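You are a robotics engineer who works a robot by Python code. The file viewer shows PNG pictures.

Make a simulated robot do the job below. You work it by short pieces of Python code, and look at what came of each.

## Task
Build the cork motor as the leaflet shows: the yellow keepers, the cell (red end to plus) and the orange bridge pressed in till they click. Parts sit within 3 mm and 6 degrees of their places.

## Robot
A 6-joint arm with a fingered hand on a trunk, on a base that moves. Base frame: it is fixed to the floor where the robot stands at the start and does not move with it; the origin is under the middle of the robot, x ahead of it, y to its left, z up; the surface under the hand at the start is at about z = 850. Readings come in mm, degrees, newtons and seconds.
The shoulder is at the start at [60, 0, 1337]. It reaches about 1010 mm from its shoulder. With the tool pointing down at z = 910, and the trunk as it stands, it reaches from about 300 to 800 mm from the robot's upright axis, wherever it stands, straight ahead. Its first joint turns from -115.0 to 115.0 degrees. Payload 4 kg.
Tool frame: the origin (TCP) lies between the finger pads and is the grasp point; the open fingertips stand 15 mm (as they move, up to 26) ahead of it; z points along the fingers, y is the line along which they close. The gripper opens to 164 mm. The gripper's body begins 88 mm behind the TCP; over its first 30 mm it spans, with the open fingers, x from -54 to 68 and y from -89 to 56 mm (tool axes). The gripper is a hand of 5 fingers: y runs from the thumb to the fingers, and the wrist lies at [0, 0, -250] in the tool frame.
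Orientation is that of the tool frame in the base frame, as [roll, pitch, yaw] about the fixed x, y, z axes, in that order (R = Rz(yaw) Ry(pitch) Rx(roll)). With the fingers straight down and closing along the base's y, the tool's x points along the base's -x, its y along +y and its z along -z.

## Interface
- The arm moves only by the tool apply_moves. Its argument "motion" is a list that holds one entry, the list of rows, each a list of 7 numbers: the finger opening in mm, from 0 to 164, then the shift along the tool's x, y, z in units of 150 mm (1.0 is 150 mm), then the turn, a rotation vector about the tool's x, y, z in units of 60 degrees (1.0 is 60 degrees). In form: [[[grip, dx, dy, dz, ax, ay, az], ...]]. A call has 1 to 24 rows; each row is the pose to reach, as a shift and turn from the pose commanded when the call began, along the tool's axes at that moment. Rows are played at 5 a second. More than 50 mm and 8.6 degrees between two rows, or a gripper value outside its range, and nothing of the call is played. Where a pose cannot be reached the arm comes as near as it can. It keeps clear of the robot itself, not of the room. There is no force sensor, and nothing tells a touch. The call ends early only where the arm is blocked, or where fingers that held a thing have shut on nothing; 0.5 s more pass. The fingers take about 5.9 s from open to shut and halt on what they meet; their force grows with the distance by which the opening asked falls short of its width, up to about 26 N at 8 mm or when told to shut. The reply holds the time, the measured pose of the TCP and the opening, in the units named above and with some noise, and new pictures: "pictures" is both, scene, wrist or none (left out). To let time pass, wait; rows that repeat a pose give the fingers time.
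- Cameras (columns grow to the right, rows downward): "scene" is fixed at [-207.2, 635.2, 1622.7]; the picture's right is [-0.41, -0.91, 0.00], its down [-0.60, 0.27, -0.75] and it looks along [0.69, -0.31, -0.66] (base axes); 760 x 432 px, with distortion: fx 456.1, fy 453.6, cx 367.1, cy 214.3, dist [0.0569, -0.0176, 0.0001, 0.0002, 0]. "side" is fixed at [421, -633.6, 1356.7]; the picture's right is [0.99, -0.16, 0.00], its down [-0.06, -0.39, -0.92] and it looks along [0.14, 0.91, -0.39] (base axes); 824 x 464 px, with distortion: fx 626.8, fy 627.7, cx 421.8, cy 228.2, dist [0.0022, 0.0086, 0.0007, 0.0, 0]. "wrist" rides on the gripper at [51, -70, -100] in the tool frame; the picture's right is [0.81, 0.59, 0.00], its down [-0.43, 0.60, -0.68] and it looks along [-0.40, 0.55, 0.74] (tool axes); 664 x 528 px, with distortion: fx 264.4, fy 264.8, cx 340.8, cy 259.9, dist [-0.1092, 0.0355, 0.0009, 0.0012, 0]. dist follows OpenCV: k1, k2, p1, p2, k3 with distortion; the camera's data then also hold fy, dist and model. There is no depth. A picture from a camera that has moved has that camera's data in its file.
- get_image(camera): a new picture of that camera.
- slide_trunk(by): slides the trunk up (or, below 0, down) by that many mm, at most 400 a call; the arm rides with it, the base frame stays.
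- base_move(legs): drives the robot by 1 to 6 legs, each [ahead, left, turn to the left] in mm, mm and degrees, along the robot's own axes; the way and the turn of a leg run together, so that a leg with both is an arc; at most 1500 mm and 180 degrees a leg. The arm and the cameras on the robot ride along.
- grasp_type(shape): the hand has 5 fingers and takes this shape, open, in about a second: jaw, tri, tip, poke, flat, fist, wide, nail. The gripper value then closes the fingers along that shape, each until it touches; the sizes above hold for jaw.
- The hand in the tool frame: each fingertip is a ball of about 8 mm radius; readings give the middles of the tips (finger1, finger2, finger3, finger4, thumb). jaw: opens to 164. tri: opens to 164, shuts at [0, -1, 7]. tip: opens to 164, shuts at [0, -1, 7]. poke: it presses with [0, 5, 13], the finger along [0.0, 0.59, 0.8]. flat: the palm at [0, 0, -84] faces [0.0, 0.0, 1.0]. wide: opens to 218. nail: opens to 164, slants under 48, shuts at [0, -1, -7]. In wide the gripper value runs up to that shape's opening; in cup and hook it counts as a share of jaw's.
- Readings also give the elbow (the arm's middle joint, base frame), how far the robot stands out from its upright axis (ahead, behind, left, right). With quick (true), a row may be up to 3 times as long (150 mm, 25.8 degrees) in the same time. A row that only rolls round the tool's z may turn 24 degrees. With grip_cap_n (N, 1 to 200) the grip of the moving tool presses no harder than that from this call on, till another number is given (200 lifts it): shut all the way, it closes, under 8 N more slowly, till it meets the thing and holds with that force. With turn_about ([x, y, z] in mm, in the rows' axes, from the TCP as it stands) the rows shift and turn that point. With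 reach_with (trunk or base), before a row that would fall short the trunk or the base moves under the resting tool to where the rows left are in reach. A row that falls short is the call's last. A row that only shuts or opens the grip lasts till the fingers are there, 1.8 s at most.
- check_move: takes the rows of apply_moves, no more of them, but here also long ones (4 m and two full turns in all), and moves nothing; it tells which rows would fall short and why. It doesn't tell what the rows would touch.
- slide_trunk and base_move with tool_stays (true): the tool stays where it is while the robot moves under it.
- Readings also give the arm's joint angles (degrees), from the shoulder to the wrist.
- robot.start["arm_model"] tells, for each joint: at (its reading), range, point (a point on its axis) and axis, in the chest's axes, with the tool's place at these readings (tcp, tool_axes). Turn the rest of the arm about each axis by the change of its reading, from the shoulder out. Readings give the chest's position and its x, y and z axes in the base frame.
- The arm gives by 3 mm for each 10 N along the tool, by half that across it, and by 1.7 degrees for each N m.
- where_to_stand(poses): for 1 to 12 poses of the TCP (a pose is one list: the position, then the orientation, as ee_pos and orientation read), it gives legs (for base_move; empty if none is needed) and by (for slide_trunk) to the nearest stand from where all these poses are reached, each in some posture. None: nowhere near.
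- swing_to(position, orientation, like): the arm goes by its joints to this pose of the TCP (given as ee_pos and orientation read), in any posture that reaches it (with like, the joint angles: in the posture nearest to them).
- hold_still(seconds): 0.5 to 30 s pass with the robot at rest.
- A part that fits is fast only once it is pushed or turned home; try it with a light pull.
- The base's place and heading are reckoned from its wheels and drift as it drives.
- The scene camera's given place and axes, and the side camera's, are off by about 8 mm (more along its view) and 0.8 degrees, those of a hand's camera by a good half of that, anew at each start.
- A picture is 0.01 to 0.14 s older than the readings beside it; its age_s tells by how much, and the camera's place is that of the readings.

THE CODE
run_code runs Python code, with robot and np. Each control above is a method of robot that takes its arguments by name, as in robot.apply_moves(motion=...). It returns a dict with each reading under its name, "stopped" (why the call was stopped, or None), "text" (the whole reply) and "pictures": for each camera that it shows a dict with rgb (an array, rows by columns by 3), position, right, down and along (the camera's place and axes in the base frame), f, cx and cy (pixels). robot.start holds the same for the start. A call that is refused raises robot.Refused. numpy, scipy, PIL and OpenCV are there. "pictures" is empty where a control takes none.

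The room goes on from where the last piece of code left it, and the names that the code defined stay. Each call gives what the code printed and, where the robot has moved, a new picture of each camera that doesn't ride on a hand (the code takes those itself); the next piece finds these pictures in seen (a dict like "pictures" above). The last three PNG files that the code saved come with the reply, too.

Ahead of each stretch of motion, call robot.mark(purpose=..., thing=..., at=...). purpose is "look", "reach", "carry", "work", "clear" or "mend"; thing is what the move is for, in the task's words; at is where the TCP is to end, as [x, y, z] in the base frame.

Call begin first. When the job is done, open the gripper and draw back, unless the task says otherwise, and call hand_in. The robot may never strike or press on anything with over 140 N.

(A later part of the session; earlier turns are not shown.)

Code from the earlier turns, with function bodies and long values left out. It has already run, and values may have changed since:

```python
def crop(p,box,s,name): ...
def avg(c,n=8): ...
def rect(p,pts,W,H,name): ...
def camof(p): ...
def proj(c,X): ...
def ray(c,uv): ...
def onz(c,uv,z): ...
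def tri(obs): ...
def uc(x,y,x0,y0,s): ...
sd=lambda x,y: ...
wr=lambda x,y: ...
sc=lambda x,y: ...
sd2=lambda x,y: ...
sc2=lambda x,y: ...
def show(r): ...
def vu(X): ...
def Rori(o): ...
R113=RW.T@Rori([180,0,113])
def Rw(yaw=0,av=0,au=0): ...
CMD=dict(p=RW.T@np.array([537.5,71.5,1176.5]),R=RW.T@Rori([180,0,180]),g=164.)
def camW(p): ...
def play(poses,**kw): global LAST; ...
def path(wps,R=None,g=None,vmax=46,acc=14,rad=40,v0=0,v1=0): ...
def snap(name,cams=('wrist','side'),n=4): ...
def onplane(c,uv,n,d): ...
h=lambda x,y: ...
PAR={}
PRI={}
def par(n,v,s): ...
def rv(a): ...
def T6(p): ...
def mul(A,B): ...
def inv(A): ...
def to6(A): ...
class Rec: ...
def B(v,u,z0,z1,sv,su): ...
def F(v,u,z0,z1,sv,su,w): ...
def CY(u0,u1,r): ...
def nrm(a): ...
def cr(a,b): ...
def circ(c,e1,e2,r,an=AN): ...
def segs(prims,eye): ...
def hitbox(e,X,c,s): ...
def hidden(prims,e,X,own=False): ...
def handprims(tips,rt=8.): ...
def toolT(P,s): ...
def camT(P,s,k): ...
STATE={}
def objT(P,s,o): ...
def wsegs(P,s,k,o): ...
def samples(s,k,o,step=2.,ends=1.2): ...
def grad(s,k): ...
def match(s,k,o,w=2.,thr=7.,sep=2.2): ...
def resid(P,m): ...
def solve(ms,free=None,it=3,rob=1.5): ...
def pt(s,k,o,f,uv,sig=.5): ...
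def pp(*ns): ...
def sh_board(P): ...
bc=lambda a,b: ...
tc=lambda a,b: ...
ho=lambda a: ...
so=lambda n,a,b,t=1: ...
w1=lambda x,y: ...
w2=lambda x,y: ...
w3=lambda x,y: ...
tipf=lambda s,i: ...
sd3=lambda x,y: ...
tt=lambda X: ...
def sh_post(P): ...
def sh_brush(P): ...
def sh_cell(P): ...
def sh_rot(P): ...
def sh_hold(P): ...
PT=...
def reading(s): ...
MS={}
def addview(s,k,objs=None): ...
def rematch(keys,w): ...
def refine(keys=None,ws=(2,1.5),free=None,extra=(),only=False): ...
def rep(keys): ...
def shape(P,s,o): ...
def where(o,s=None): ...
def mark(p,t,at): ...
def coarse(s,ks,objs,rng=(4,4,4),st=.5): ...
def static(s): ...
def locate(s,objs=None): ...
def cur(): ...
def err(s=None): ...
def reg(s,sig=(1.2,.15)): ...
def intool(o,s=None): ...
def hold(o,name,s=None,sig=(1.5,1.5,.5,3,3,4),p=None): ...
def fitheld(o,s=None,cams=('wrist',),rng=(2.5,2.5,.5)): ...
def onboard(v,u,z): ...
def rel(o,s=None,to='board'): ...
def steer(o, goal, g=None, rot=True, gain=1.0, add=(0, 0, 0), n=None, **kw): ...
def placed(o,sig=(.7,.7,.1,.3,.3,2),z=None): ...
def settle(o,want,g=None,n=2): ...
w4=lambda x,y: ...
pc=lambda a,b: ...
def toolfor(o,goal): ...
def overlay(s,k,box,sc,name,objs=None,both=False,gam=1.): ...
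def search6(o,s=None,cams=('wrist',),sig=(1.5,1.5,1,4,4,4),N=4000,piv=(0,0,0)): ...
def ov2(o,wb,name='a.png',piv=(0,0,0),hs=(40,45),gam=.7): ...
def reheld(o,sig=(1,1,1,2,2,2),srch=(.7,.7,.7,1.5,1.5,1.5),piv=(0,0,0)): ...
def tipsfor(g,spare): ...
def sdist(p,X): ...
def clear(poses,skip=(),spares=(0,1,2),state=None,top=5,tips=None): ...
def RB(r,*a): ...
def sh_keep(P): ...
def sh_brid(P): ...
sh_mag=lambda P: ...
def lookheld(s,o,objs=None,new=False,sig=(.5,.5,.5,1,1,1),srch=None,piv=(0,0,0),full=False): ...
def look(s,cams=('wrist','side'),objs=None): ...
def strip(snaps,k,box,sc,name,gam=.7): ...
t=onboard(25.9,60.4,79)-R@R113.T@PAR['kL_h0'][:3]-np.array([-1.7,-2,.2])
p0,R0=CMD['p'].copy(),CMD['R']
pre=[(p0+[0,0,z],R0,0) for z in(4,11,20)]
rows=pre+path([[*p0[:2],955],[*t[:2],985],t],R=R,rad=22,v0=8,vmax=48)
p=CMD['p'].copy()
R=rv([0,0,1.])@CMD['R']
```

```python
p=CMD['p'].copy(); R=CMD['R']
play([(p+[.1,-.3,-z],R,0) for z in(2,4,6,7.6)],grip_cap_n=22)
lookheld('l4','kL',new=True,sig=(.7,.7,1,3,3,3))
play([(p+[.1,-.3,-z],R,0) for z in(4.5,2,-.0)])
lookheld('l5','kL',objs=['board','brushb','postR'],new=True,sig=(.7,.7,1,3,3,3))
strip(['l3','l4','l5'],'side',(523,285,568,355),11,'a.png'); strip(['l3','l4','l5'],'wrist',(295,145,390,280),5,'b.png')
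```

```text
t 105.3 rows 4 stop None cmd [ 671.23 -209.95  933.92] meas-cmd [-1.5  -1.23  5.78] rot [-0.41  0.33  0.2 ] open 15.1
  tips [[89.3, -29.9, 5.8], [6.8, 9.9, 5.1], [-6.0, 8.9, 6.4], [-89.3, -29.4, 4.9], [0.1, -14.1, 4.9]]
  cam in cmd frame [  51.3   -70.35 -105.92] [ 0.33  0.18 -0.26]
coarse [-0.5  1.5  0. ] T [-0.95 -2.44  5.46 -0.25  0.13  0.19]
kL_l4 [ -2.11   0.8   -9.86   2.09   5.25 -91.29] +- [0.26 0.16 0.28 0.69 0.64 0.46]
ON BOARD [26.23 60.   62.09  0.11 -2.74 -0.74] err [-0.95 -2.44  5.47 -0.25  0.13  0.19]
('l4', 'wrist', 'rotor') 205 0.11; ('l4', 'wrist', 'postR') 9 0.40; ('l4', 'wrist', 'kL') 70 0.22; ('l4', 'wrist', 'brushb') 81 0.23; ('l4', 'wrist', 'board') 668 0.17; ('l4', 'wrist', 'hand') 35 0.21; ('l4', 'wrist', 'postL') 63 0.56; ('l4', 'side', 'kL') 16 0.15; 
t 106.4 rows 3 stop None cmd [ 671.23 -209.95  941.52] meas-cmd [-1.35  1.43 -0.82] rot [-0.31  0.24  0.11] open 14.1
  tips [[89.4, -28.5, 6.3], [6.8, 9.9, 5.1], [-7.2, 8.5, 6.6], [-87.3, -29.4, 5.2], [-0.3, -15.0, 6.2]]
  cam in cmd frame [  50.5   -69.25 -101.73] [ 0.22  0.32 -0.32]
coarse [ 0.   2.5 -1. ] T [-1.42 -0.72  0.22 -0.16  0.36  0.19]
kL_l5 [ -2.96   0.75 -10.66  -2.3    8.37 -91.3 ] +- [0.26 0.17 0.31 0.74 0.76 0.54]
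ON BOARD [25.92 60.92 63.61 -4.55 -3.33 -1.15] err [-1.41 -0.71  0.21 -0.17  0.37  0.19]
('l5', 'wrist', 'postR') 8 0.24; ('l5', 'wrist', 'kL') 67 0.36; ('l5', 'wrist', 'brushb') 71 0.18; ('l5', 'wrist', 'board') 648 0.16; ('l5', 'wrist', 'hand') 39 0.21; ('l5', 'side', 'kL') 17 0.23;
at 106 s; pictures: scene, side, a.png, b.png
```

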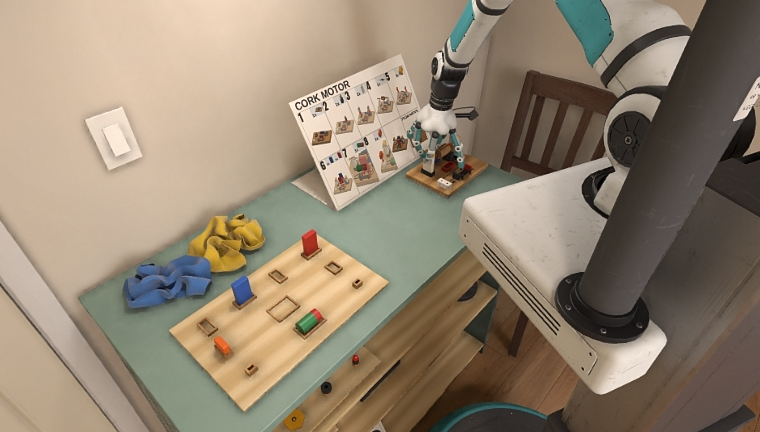

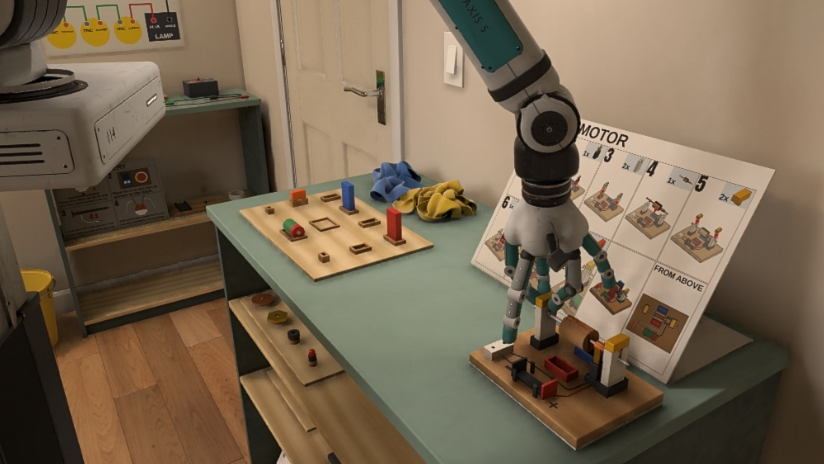

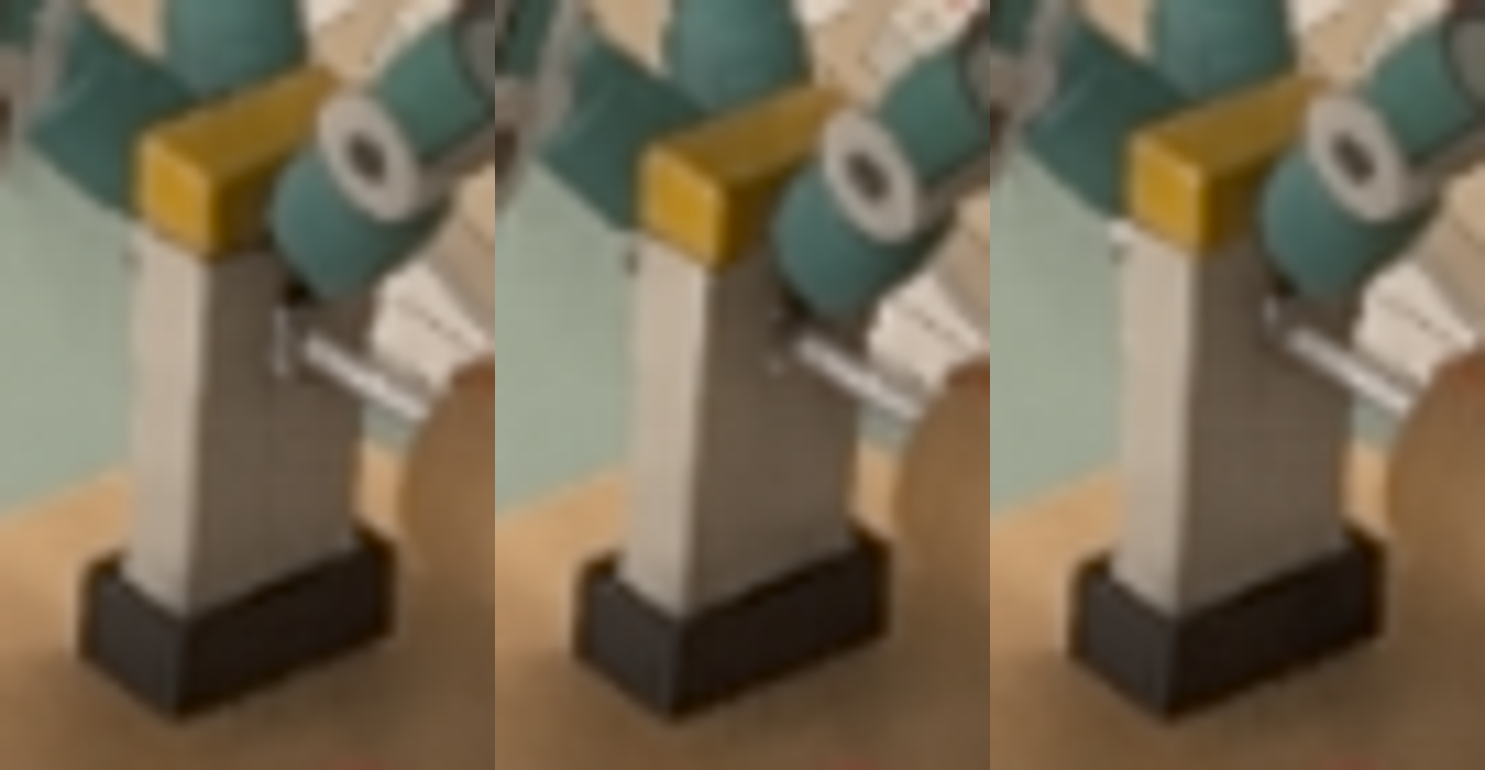

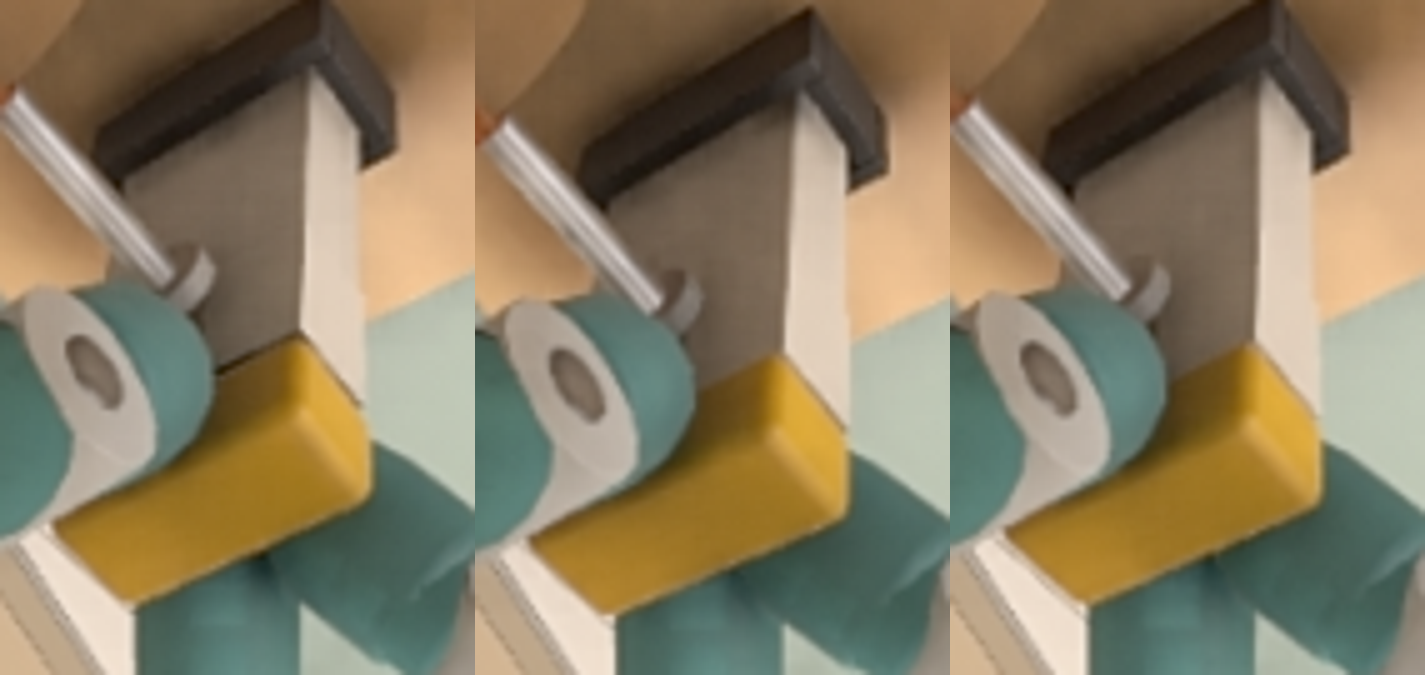

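```python
def sdist(p,X):
    if p[0] in('box','obox','frame','rbox'): q=np.abs(X-p[1])-p[2]/2; return np.linalg.norm(np.maximum(q,0),axis=1)+np.minimum(q.max(1),0)
    if p[0]=='cyl':
        a,b,r=p[1:4]; L=np.linalg.norm(b-a); ax=(b-a)/L; z=(X-a)@ax; q=np.c_[np.linalg.norm(X-a-np.outer(z,ax),axis=1)-r,np.abs(z-L/2)-L/2]; return np.linalg.norm(np.maximum(q,0),axis=1)+np.minimum(q.max(1),0)
    return np.full(len(X),1e3)
p=CMD['p'].copy(); R=CMD['R']
play([(p+[0,-.4,-2.8],R,0)])
mark('clear','yellow keeper',[*CMD['p'][:2],985])
play([(CMD['p'],R,32)])
par('kL_P',[0,0,61.9,0,0,0],[1,1,1,1.5,1.5,2]); STATE['kL']=('postL','kL_P')
for o in('rotor','postL'): n=o+'_Pm1'; par(n,PAR[STATE[o][1]],PRI[STATE[o][1]][1]); STATE[o]=('board',n)
PRI['postL_Pm1'][1][2:5]=.7
b=where('blue'); tgt=b[:3]+[1.4,0,66.5]; ERRT=np.array([-2.5,-1,-.5]); print(b)
rows=path([[*CMD['p'][:2],985],[*(tgt-ERRT)[:2],975],tgt-ERRT+[0,0,7]],R=Rw(1.5),g=32,rad=20,vmax=48)
print(len(rows),clear(rows,spares=(0,1),top=8))
mark('reach','blue magnet',tgt)
play(rows)
look('m1',('wrist','side','scene'),objs=['tray','hold','bridge','cellb','blue','red'])
ONB=['board','brushb','postR','postL','rotor','kR','kL']
addview('m1','side',ONB+['hand']); refine([('m1','wrist'),('m1','side')],ws=(3,2,1.5,1.2),extra=PT)
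pp('mag','blue0',*[STATE[o][1] for o in ONB]); print(intool('blue'),err())
overlay('m1','wrist',(200,80,540,340),3.5,'a.png'); overlay('m1','side',(500,280,660,420),7,'b.png')
```

```text
t 107.1 rows 1 stop None cmd [ 671.23 -210.35  938.72] meas-cmd [-0.61 -1.53  1.28] rot [-0.3   0.14  0.11] open 15.2
  tips [[89.0, -29.1, 4.8], [6.8, 9.9, 5.1], [-6.2, 8.7, 6.4], [-88.4, -29.5, 4.7], [-0.3, -15.0, 6.2]]
t 108.8 rows 1 stop None cmd [ 671.23 -210.35  938.72] meas-cmd [-1.91  0.   -0.52] rot [-0.21  0.34  0.02] open 33.1
  tips [[108.5, -35.3, -5.8], [14.4, 19.1, 5.6], [-14.4, 19.1, 5.7], [-113.3, -36.8, -11.1], [-0.3, -24.4, 6.1]]
[673.04 407.9  857.28   0.06  -0.11   0.72]
18 [('kL', (5.0, 'th', 2)), ('blue', (5.3, 'th', 2)), ('postL', (10.0, 'th', 2)), ('rotor', (12.7, 'th', 2)), ('leaflet', (25.7, 'f4', 2)), ('board', (41.6, 'f1', 2)), ('red', (42.5, 'f2', 2)), ('bridge', (42.7, 'f1', 2))]
t 112.9 rows 18 stop None cmd [676.94 408.9  931.28] meas-cmd [-4.37  0.34 -3.18] rot [-0.31  0.29  0.1 ] open 33.4
  tips [[106.3, -34.7, -6.2], [14.4, 19.1, 5.6], [-14.4, 19.1, 5.7], [-112.6, -37.1, -10.9], [-0.3, -24.4, 6.1]]
  cam in cmd frame [ 52.7  -74.4  -97.42] [ 0.28 -0.36 -0.08]
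coarse [ 1.   0.  -0.5] T [-5.04  0.82 -2.99 -0.23  0.25 -0.01]
mag [13.51 33.64 63.19] +- [0.1  0.09 0.08]
blue0 [70.89 49.56 -0.04  0.08  0.   -0.76] +- [0.08 0.07 0.05 0.04 0.05 0.14]
board [ 645.41 -274.32  867.34    0.01    0.01    0.73] +- [0.13 0.13 0.16 0.02 0.02 0.02]
brushb_Pb4 [ 25.08 -38.47  -0.15   0.12  -0.47   0.09] +- [0.05 0.05 0.07 0.06 0.07 0.07]
postR_Pk1 [ 25.14 -59.63  -0.43  -0.2    0.39  -0.15] +- [0.25 0.16 0.15 0.18 0.24 0.44]
postL_Pm1 [25.92 60.22 -0.3  -0.16 -0.11 -0.39] +- [0.5  0.49 0.47 0.47 0.43 0.74]
rotor_Pm1 [25.84  0.99 47.92 -0.11  0.   -0.48] +- [0.39 0.35 0.32 0.14 0.   0.16]
kR_P [ 0.28 -0.25 61.83 -3.29 -2.42  1.76] +- [0.68 0.52 0.53 0.72 0.52 0.65]
kL_P [ 0.16 -0.04 62.05 -1.54 -1.3   0.33] +- [0.64 0.64 0.53 1.08 0.82 1.08]
[  1.46  -1.57 -71.03   0.28  -0.41  -0.56] [-5.07  0.86 -2.97 -0.23  0.27 -0.  ]
at 113 s; pictures: scene, side, a.png, b.png
```

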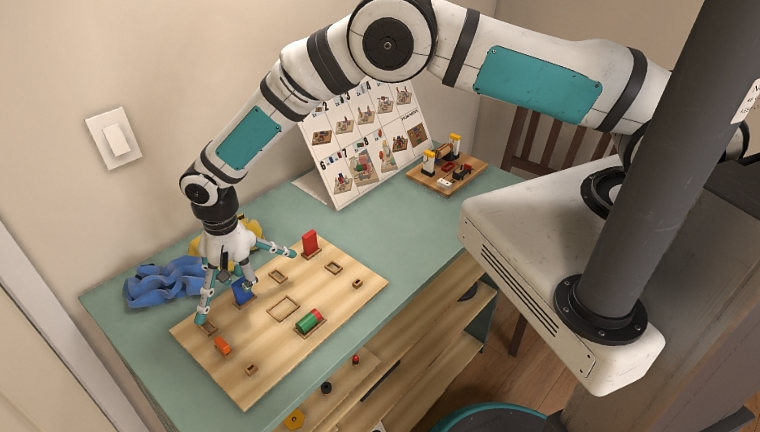

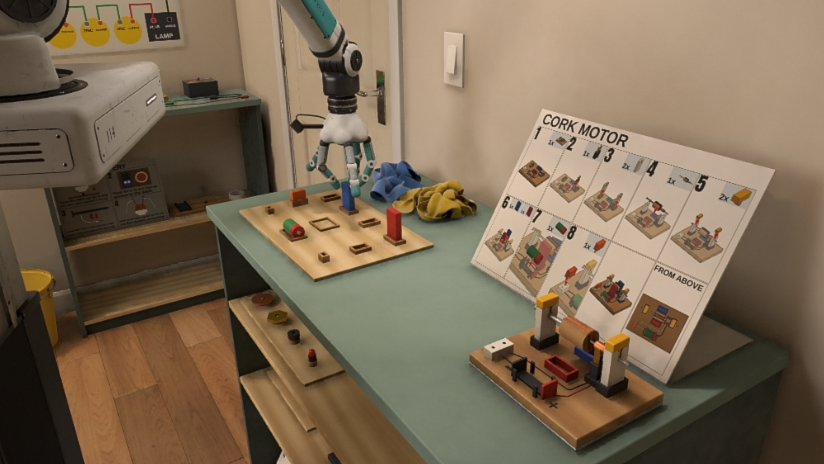

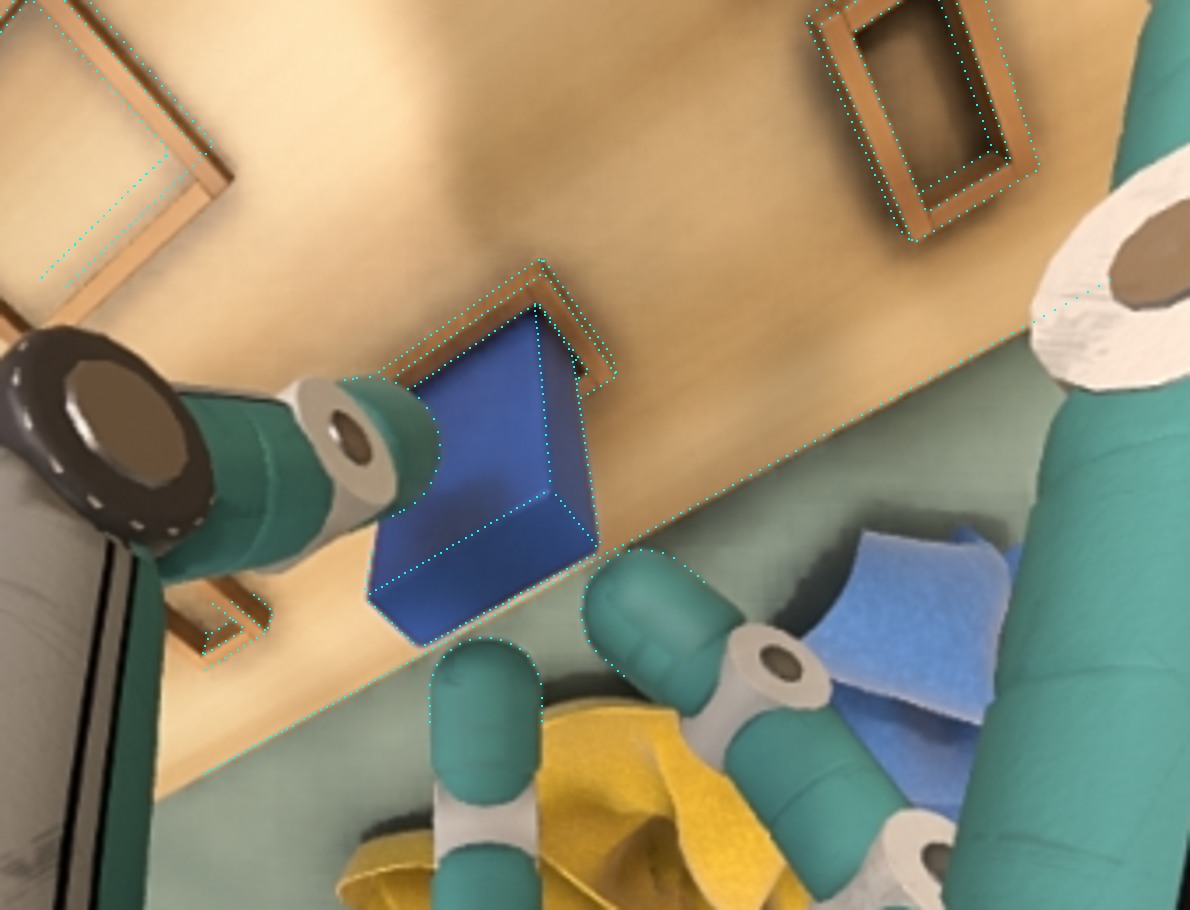

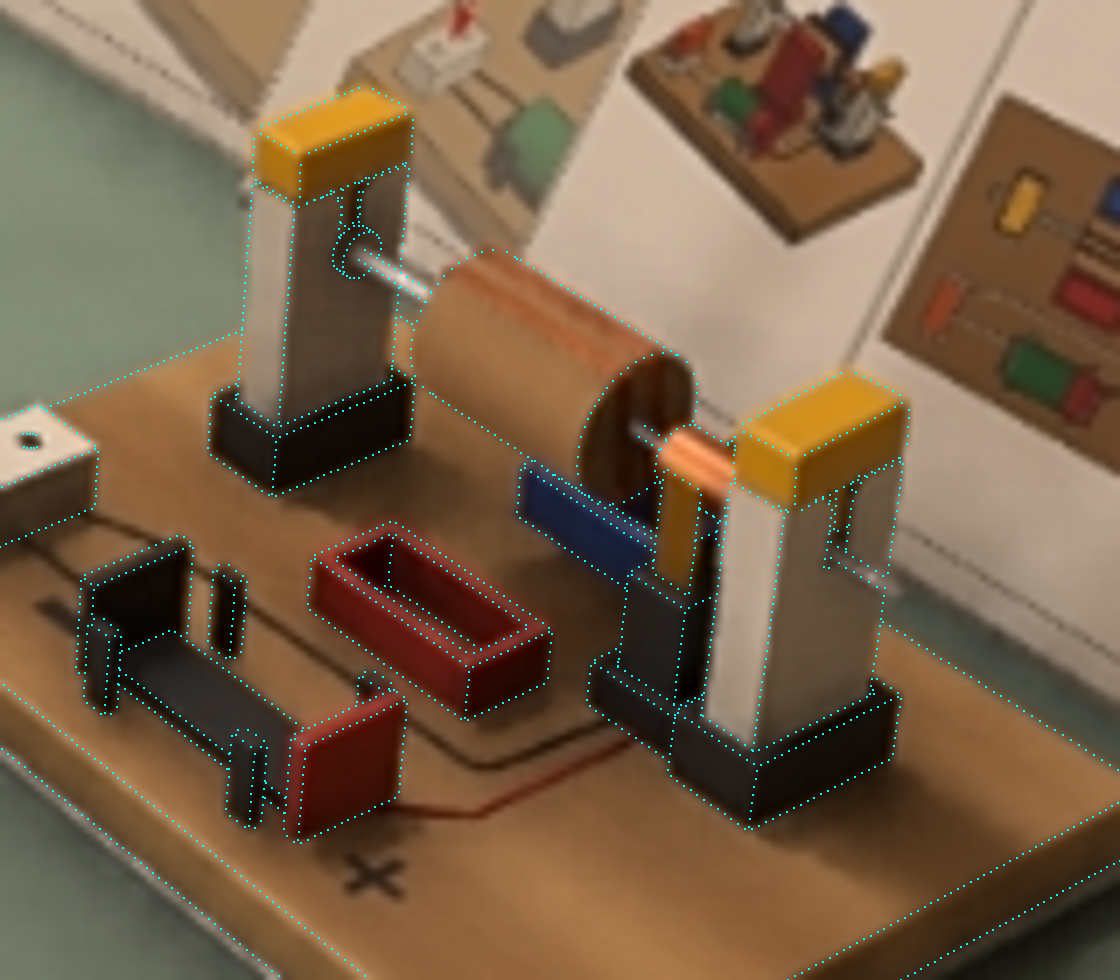

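```python
play(settle('blue',[-1.3+.8,-.6,-66.2+.8],n=2))
look('m2',objs=['tray','hold','blue']); e=intool('blue'); print(e)
if abs(e[0]+1.3)<1.3 and -67<e[2]<-65 and abs(e[1])<2:
    play([(CMD['p'],CMD['R'],0)],grip_cap_n=14)
    look('m3',objs=['tray','hold'])
    hold('blue','blue_h0',sig=(1.5,1.5,.8,4,4,4))
    search6('blue',sig=(.7,.7,.5,1.5,1.5,2)); fitheld('blue',rng=None); print(rel('blue',to='tray'),PAR['blue0'])
    overlay('m3','wrist',(270,150,420,300),5,'a.png',both=True,gam=.7)
```

```text
t 113.8 rows 2 stop None cmd [678.9  407.96 925.65] meas-cmd [-4.67 -0.18  0.25] rot [-0.21  0.29  0.2 ] open 33.4
  tips [[106.3, -34.7, -6.2], [14.4, 19.1, 5.6], [-14.4, 19.1, 5.7], [-112.6, -37.1, -10.9], [-0.3, -24.4, 6.1]]
  cam in cmd frame [ 51.33 -72.35 -99.55] [ 0.13 -0.34 -0.16]
coarse [-1.   0.5  1.5] T [-3.75 -0.13 -1.34 -0.18  0.24  0.09]
[ -1.82   0.37 -67.03   0.23  -0.38  -0.65]
at 114 s; pictures: scene, side
```

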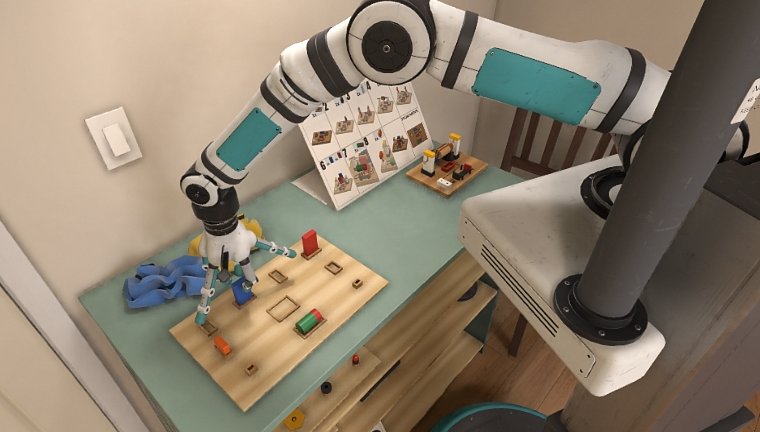

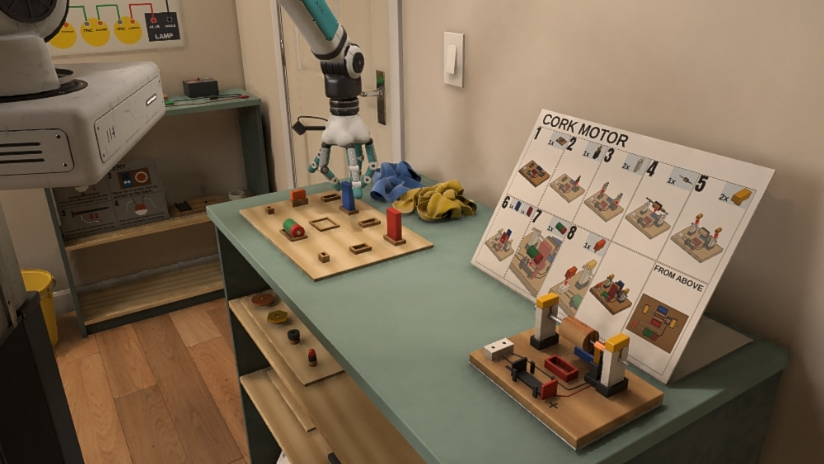

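```python
p=CMD['p']+[-.3,0,-1.5]
play([(p,CMD['R'],32),(p,CMD['R'],0)],grip_cap_n=14)
look('m3',objs=['tray','hold'])
hold('blue','blue_h0',sig=(1.5,1.5,.8,4,4,4))
search6('blue',sig=(.7,.7,.5,1.5,1.5,2)); fitheld('blue',rng=None); print(rel('blue',to='tray'),PAR['blue0'])
overlay('m3','wrist',(270,150,420,300),5,'a.png',both=True,gam=.7)
```

```text
t 115.8 rows 2 stop None cmd [678.6  407.96 924.15] meas-cmd [-4.13  0.37 -0.85] rot [-0.21  0.29  0.2 ] open 12.8
  tips [[101.4, -33.3, -1.0], [6.9, 11.8, 4.9], [-8.2, 12.1, 6.2], [-102.6, -33.0, -1.1], [0.7, -12.7, 6.0]]
  cam in cmd frame [  50.21  -72.01 -100.35] [ 0.22 -0.38 -0.22]
coarse [-0.5  1.5  0. ] T [-3.3  -0.84 -0.94 -0.11  0.32  0.09]
search [ -2.26   1.43 -65.79   0.89   2.14  -0.37]
blue_h0 [ -2.1    1.39 -65.8    0.9    1.89   0.74] +- [0.24 0.13 0.29 0.15 0.24 0.36]
[70.67 49.95  0.08  0.81  2.32  0.62] [70.89 49.56 -0.04  0.08  0.   -0.76]
at 116 s; pictures: scene, side, a.png
```

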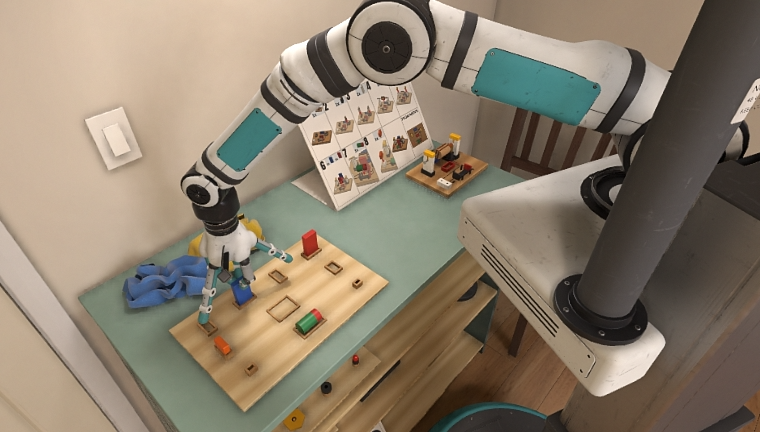

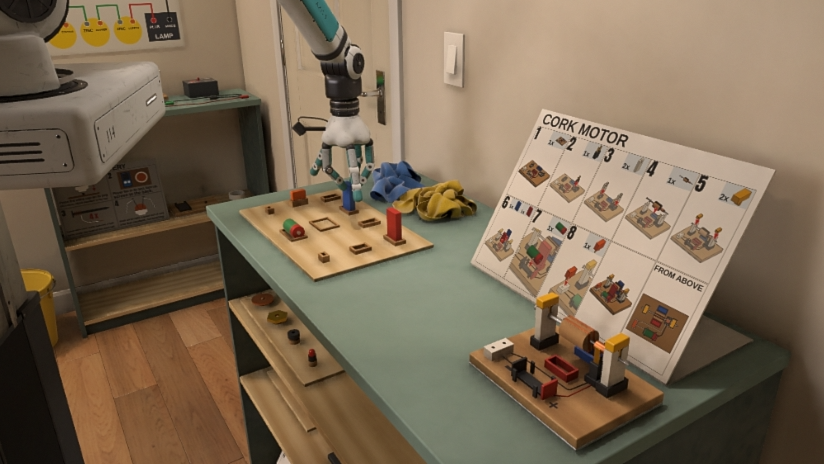

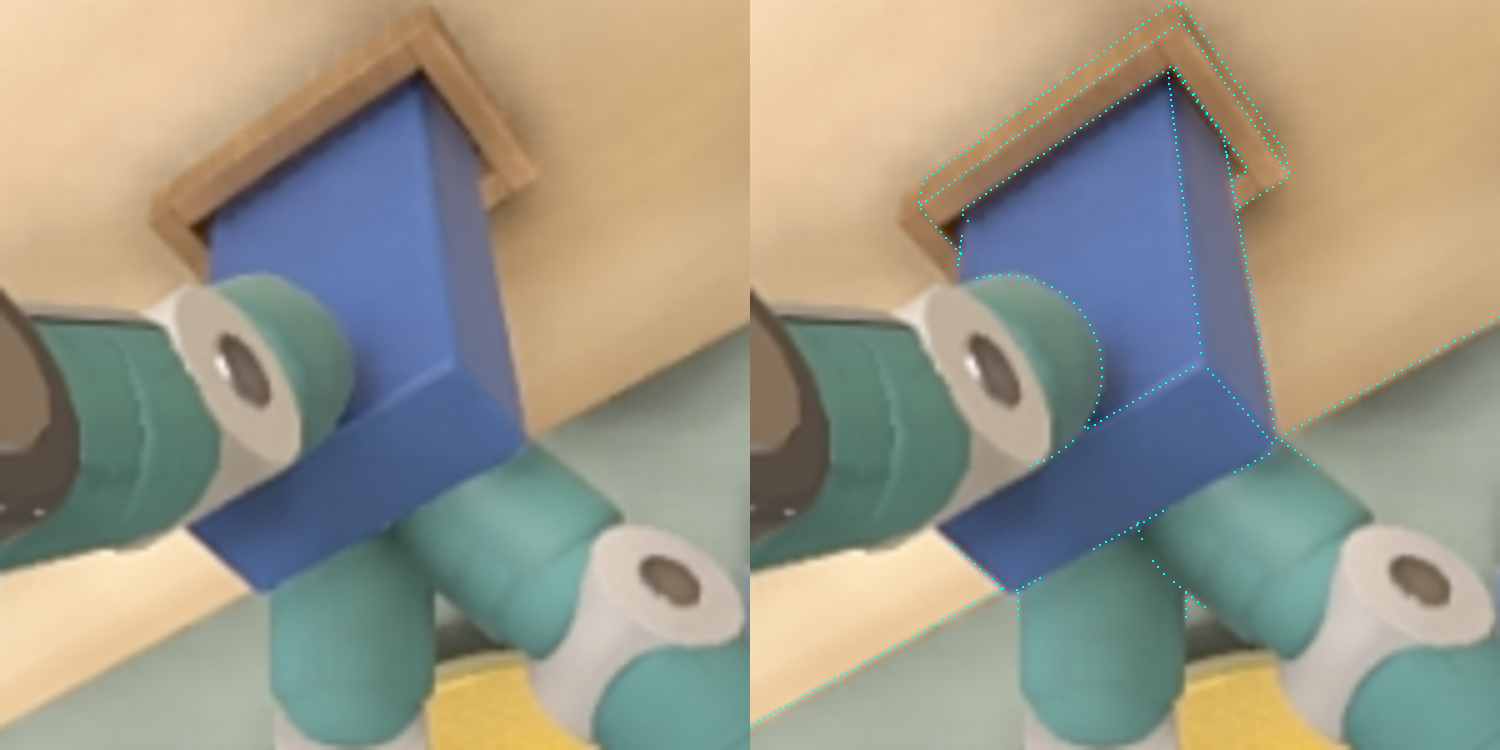

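```python
q=PAR['sBlue']; t,R=toolfor('blue',[q[0]+1,q[1],68,0,2.5,0]); t=t-np.array([-1.3,-.6,1.2]); print(t)
mark('carry','blue magnet',t-[0,0,63])
p0,R0=CMD['p'].copy(),CMD['R']
pre=[(p0+[0,0,z],R0,0) for z in(5,)]
CMD['p']=pre[-1][0]; rows=pre+path([[*p0[:2],1020],[*t[:2],1024],t],R=R,rad=22,v0=5,vmax=46,acc=12); CMD['p']=p0
print(len(rows),clear(rows[3:]))
play(rows)
lookheld('n1','blue',new=True,sig=(3,2,1,3,4,3),srch=(.5,.5,.5,1.5,3,1.5),piv=(0,0,60),full=True)
ov2('blue',(270,120,420,300),piv=(0,0,20),hs=(40,45))
```

```text
[ 703.01 -273.33  999.92]
22 [('kL', (48.2, 'f1', 2)), ('kR', (50.9, 'f4', 2)), ('rotor', (57.8, 'th', 2)), ('postL', (59.8, 'f1', 2)), ('postR', (62.6, 'f4', 2))]
t 120.5 rows 22 stop None cmd [ 703.01 -273.33  999.92] meas-cmd [-3.04 -1.74 -0.02] rot [0.11 0.39 0.28] open 11.9
  tips [[88.7, -28.7, 4.4], [7.6, 9.9, 5.5], [-7.8, 10.4, 6.3], [-89.3, -28.8, 4.3], [0.7, -14.0, 6.8]]
  cam in cmd frame [  49.28  -71.3  -102.32] [ 0.21 -0.06 -0.35]
coarse [ 0.5 -0.5 -1. ] T [-3.17 -1.37  0.45 -0.    0.33  0.11]
search [  1.86  -0.05 -65.86  -0.73  -3.4    0.68]
blue_n1 [  1.58   0.29 -65.57  -0.83  -3.19   1.71] +- [0.11 0.1  0.16 0.11 0.14 0.3 ]
ON BOARD [55.01 -1.74 67.46 -1.74 -2.1   1.11] err [-2.91 -1.27  0.45  0.    0.44  0.15]
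('n1', 'wrist', 'rotor') 201 0.15; ('n1', 'wrist', 'postR') 27 0.24; ('n1', 'wrist', 'brushb') 39 0.42; ('n1', 'wrist', 'board') 486 0.20; ('n1', 'wrist', 'hand') 44 0.34; ('n1', 'wrist', 'blue') 117 0.25; ('n1', 'wrist', 'postL') 21 0.24; ('n1', 'side', 'blue') 62 0.33;
at 121 s; pictures: scene, side, a.png
```

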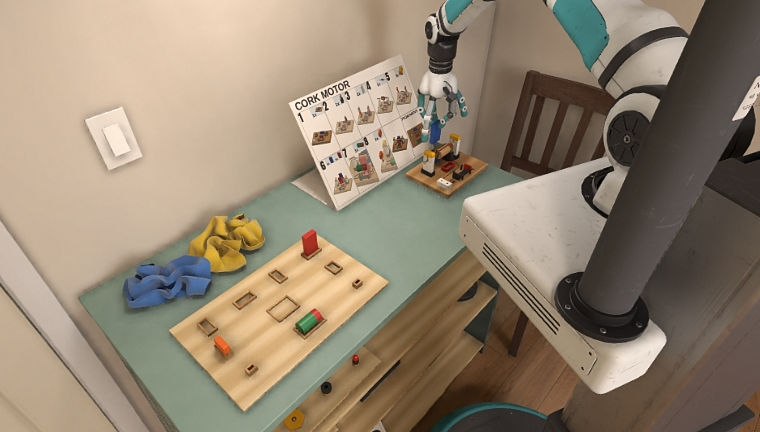

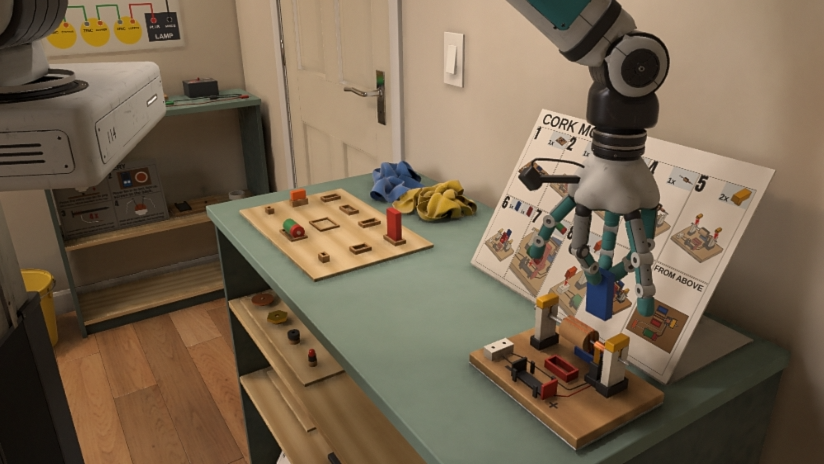

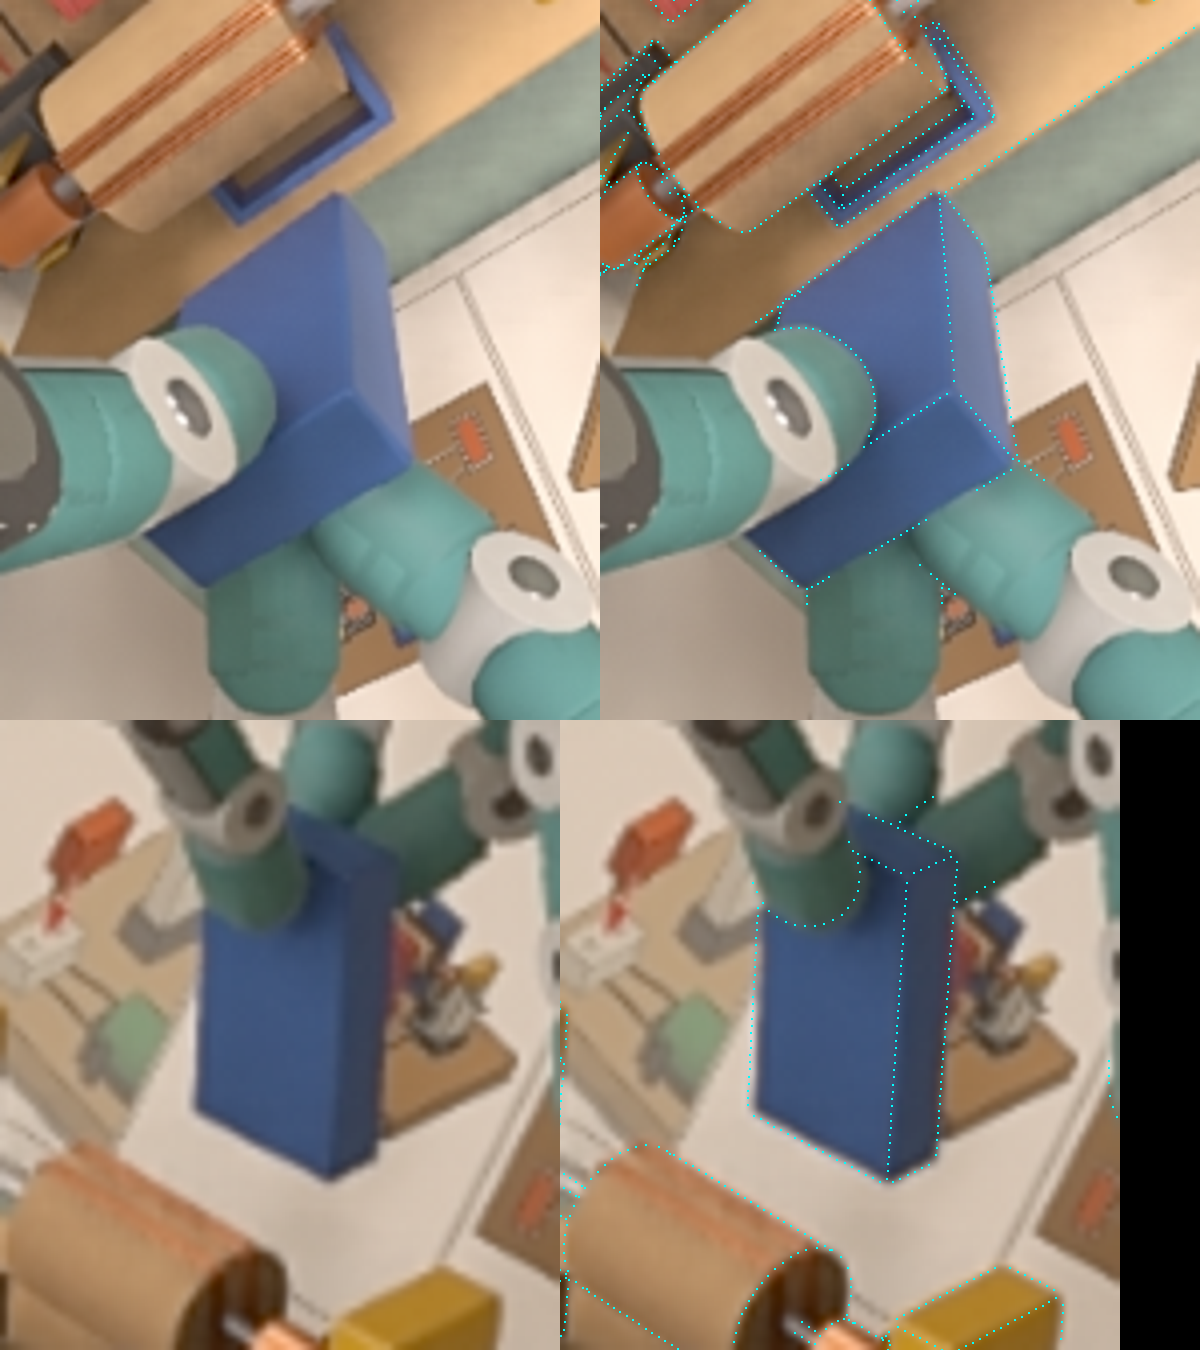

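```python
def edges(s,k,o):
    m=MS[(s,k,o)]; r=resid(PAR,m)*m['sig']
    print(k,[(int(i),int((m['I']==i).sum()),round(float(np.median(r[m['I']==i])),2),np.round(m['q'][m['I']==i].mean(0)).astype(int).tolist()) for i in np.unique(m['I'])])
refine([('n1','wrist'),('n1','side')],ws=(2.5,2.5,2,1.5),extra=PT); pp('mag','bev','side'); print(rel('blue'),err())
edges('n1','side','blue'); edges('n1','wrist','blue')
overlay('n1','side',(575,260,625,325),14,'a.png',both=True,gam=.7)
```

```text
mag [13.56 33.7  63.19] +- [0.09 0.08 0.08]
bev [1.5  1.62 0.98] +- [0.12 0.16 0.15]
side [ 0.97 -0.78 -0.66  0.19  0.43 -0.09] +- [0.48 0.62 0.45 0.03 0.03 0.03]
[55.04 -1.82 67.47 -1.76 -2.16  1.02] [-2.9  -1.29  0.43 -0.    0.44  0.13]
side [(0, 17, -0.16, [606, 301]), (1, 8, -0.41, [594, 315]), (2, 2, 0.21, [608, 319]), (3, 2, -0.12, [603, 275]), (5, 13, -0.75, [586, 295]), (8, 18, -0.3, [613, 297]), (10, 4, -0.23, [608, 270])]
wrist [(0, 3, 0.11, [314, 199]), (1, 21, 0.18, [334, 181]), (3, 11, -0.27, [346, 225]), (4, 6, 0.04, [314, 261]), (5, 22, 0.19, [356, 189]), (6, 5, 0.15, [361, 176]), (7, 9, 0.12, [367, 226]), (10, 17, 0.36, [347, 251]), (11, 24, -0.45, [369, 205])]
at 121 s; pictures: a.png
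```

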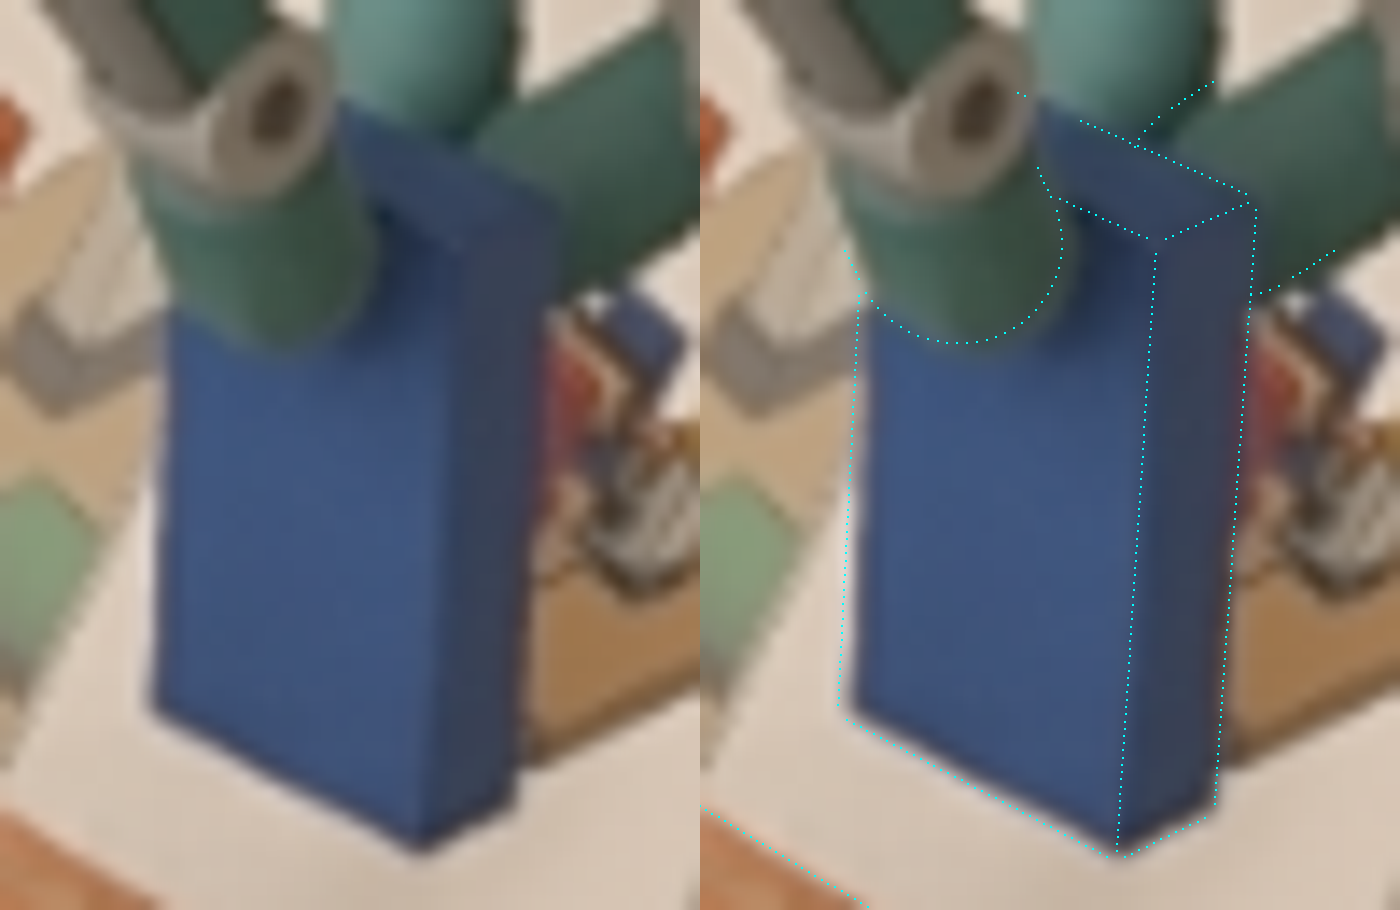

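```python
q=PAR['sBlue']; print(q)
steer('blue',[q[0]-.2,q[1],15.5,0,2.7,0],rot=True,add=(-.5,-.3,-.3))
lookheld('n2','blue',new=True,sig=(2,2,1,2,3,2),srch=(.3,.3,.3,.7,1,1),piv=(0,0,60))
edges('n2','side','blue'); edges('n2','wrist','blue')
ov2('blue',(270,120,420,300),piv=(0,0,20),hs=(40,45))
```

```text
[52.51  0.03 20.64 40.66 11.34]
step [  2.82  -0.13 -52.18]
t 122.1 rows 6 stop None cmd [ 705.33 -273.76  947.44] meas-cmd [-1.07  0.35  0.06] rot [ 0.07 -0.11  0.14] open 11.9
  tips [[88.7, -28.7, 4.4], [7.6, 9.9, 5.5], [-9.0, 10.7, 6.0], [-89.3, -28.8, 4.3], [0.7, -14.0, 6.8]]
  cam in cmd frame [  49.85  -70.66 -101.52] [-0.17 -0.04 -0.4 ]
coarse [-0.5  0.5  0. ] T [-0.7  -0.12  0.38 -0.05 -0.    0.16]
search [  2.1   -0.06 -65.9   -0.62  -3.7    2.56]
blue_n2 [  2.06  -0.05 -66.22  -0.77  -3.53   2.73] +- [0.25 0.11 0.18 0.13 0.23 0.35]
ON BOARD [54.92  0.49 14.43  0.04  1.95  1.16] err [-0.7  -0.12  0.4  -0.05 -0.01  0.16]
('n2', 'wrist', 'rotor') 140 0.18; ('n2', 'wrist', 'board') 520 0.23; ('n2', 'wrist', 'hand') 48 0.27; ('n2', 'wrist', 'blue') 90 0.18; ('n2', 'wrist', 'postL') 25 0.27; ('n2', 'side', 'blue') 30 0.19; 
side [(0, 9, -0.16, [603, 330]), (1, 1, -0.11, [592, 351]), (3, 3, 0.21, [600, 311]), (5, 3, -0.29, [583, 318]), (8, 11, 0.16, [609, 327]), (10, 3, -0.27, [603, 305])]
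wrist [(3, 10, 0.04, [346, 224]), (4, 6, 0.04, [314, 261]), (5, 21, -0.09, [355, 188]), (6, 6, 0.12, [360, 175]), (7, 8, 0.46, [365, 225]), (10, 15, -0.11, [347, 251]), (11, 24, -0.13, [369, 205])]
at 122 s; pictures: scene, side, a.png
```

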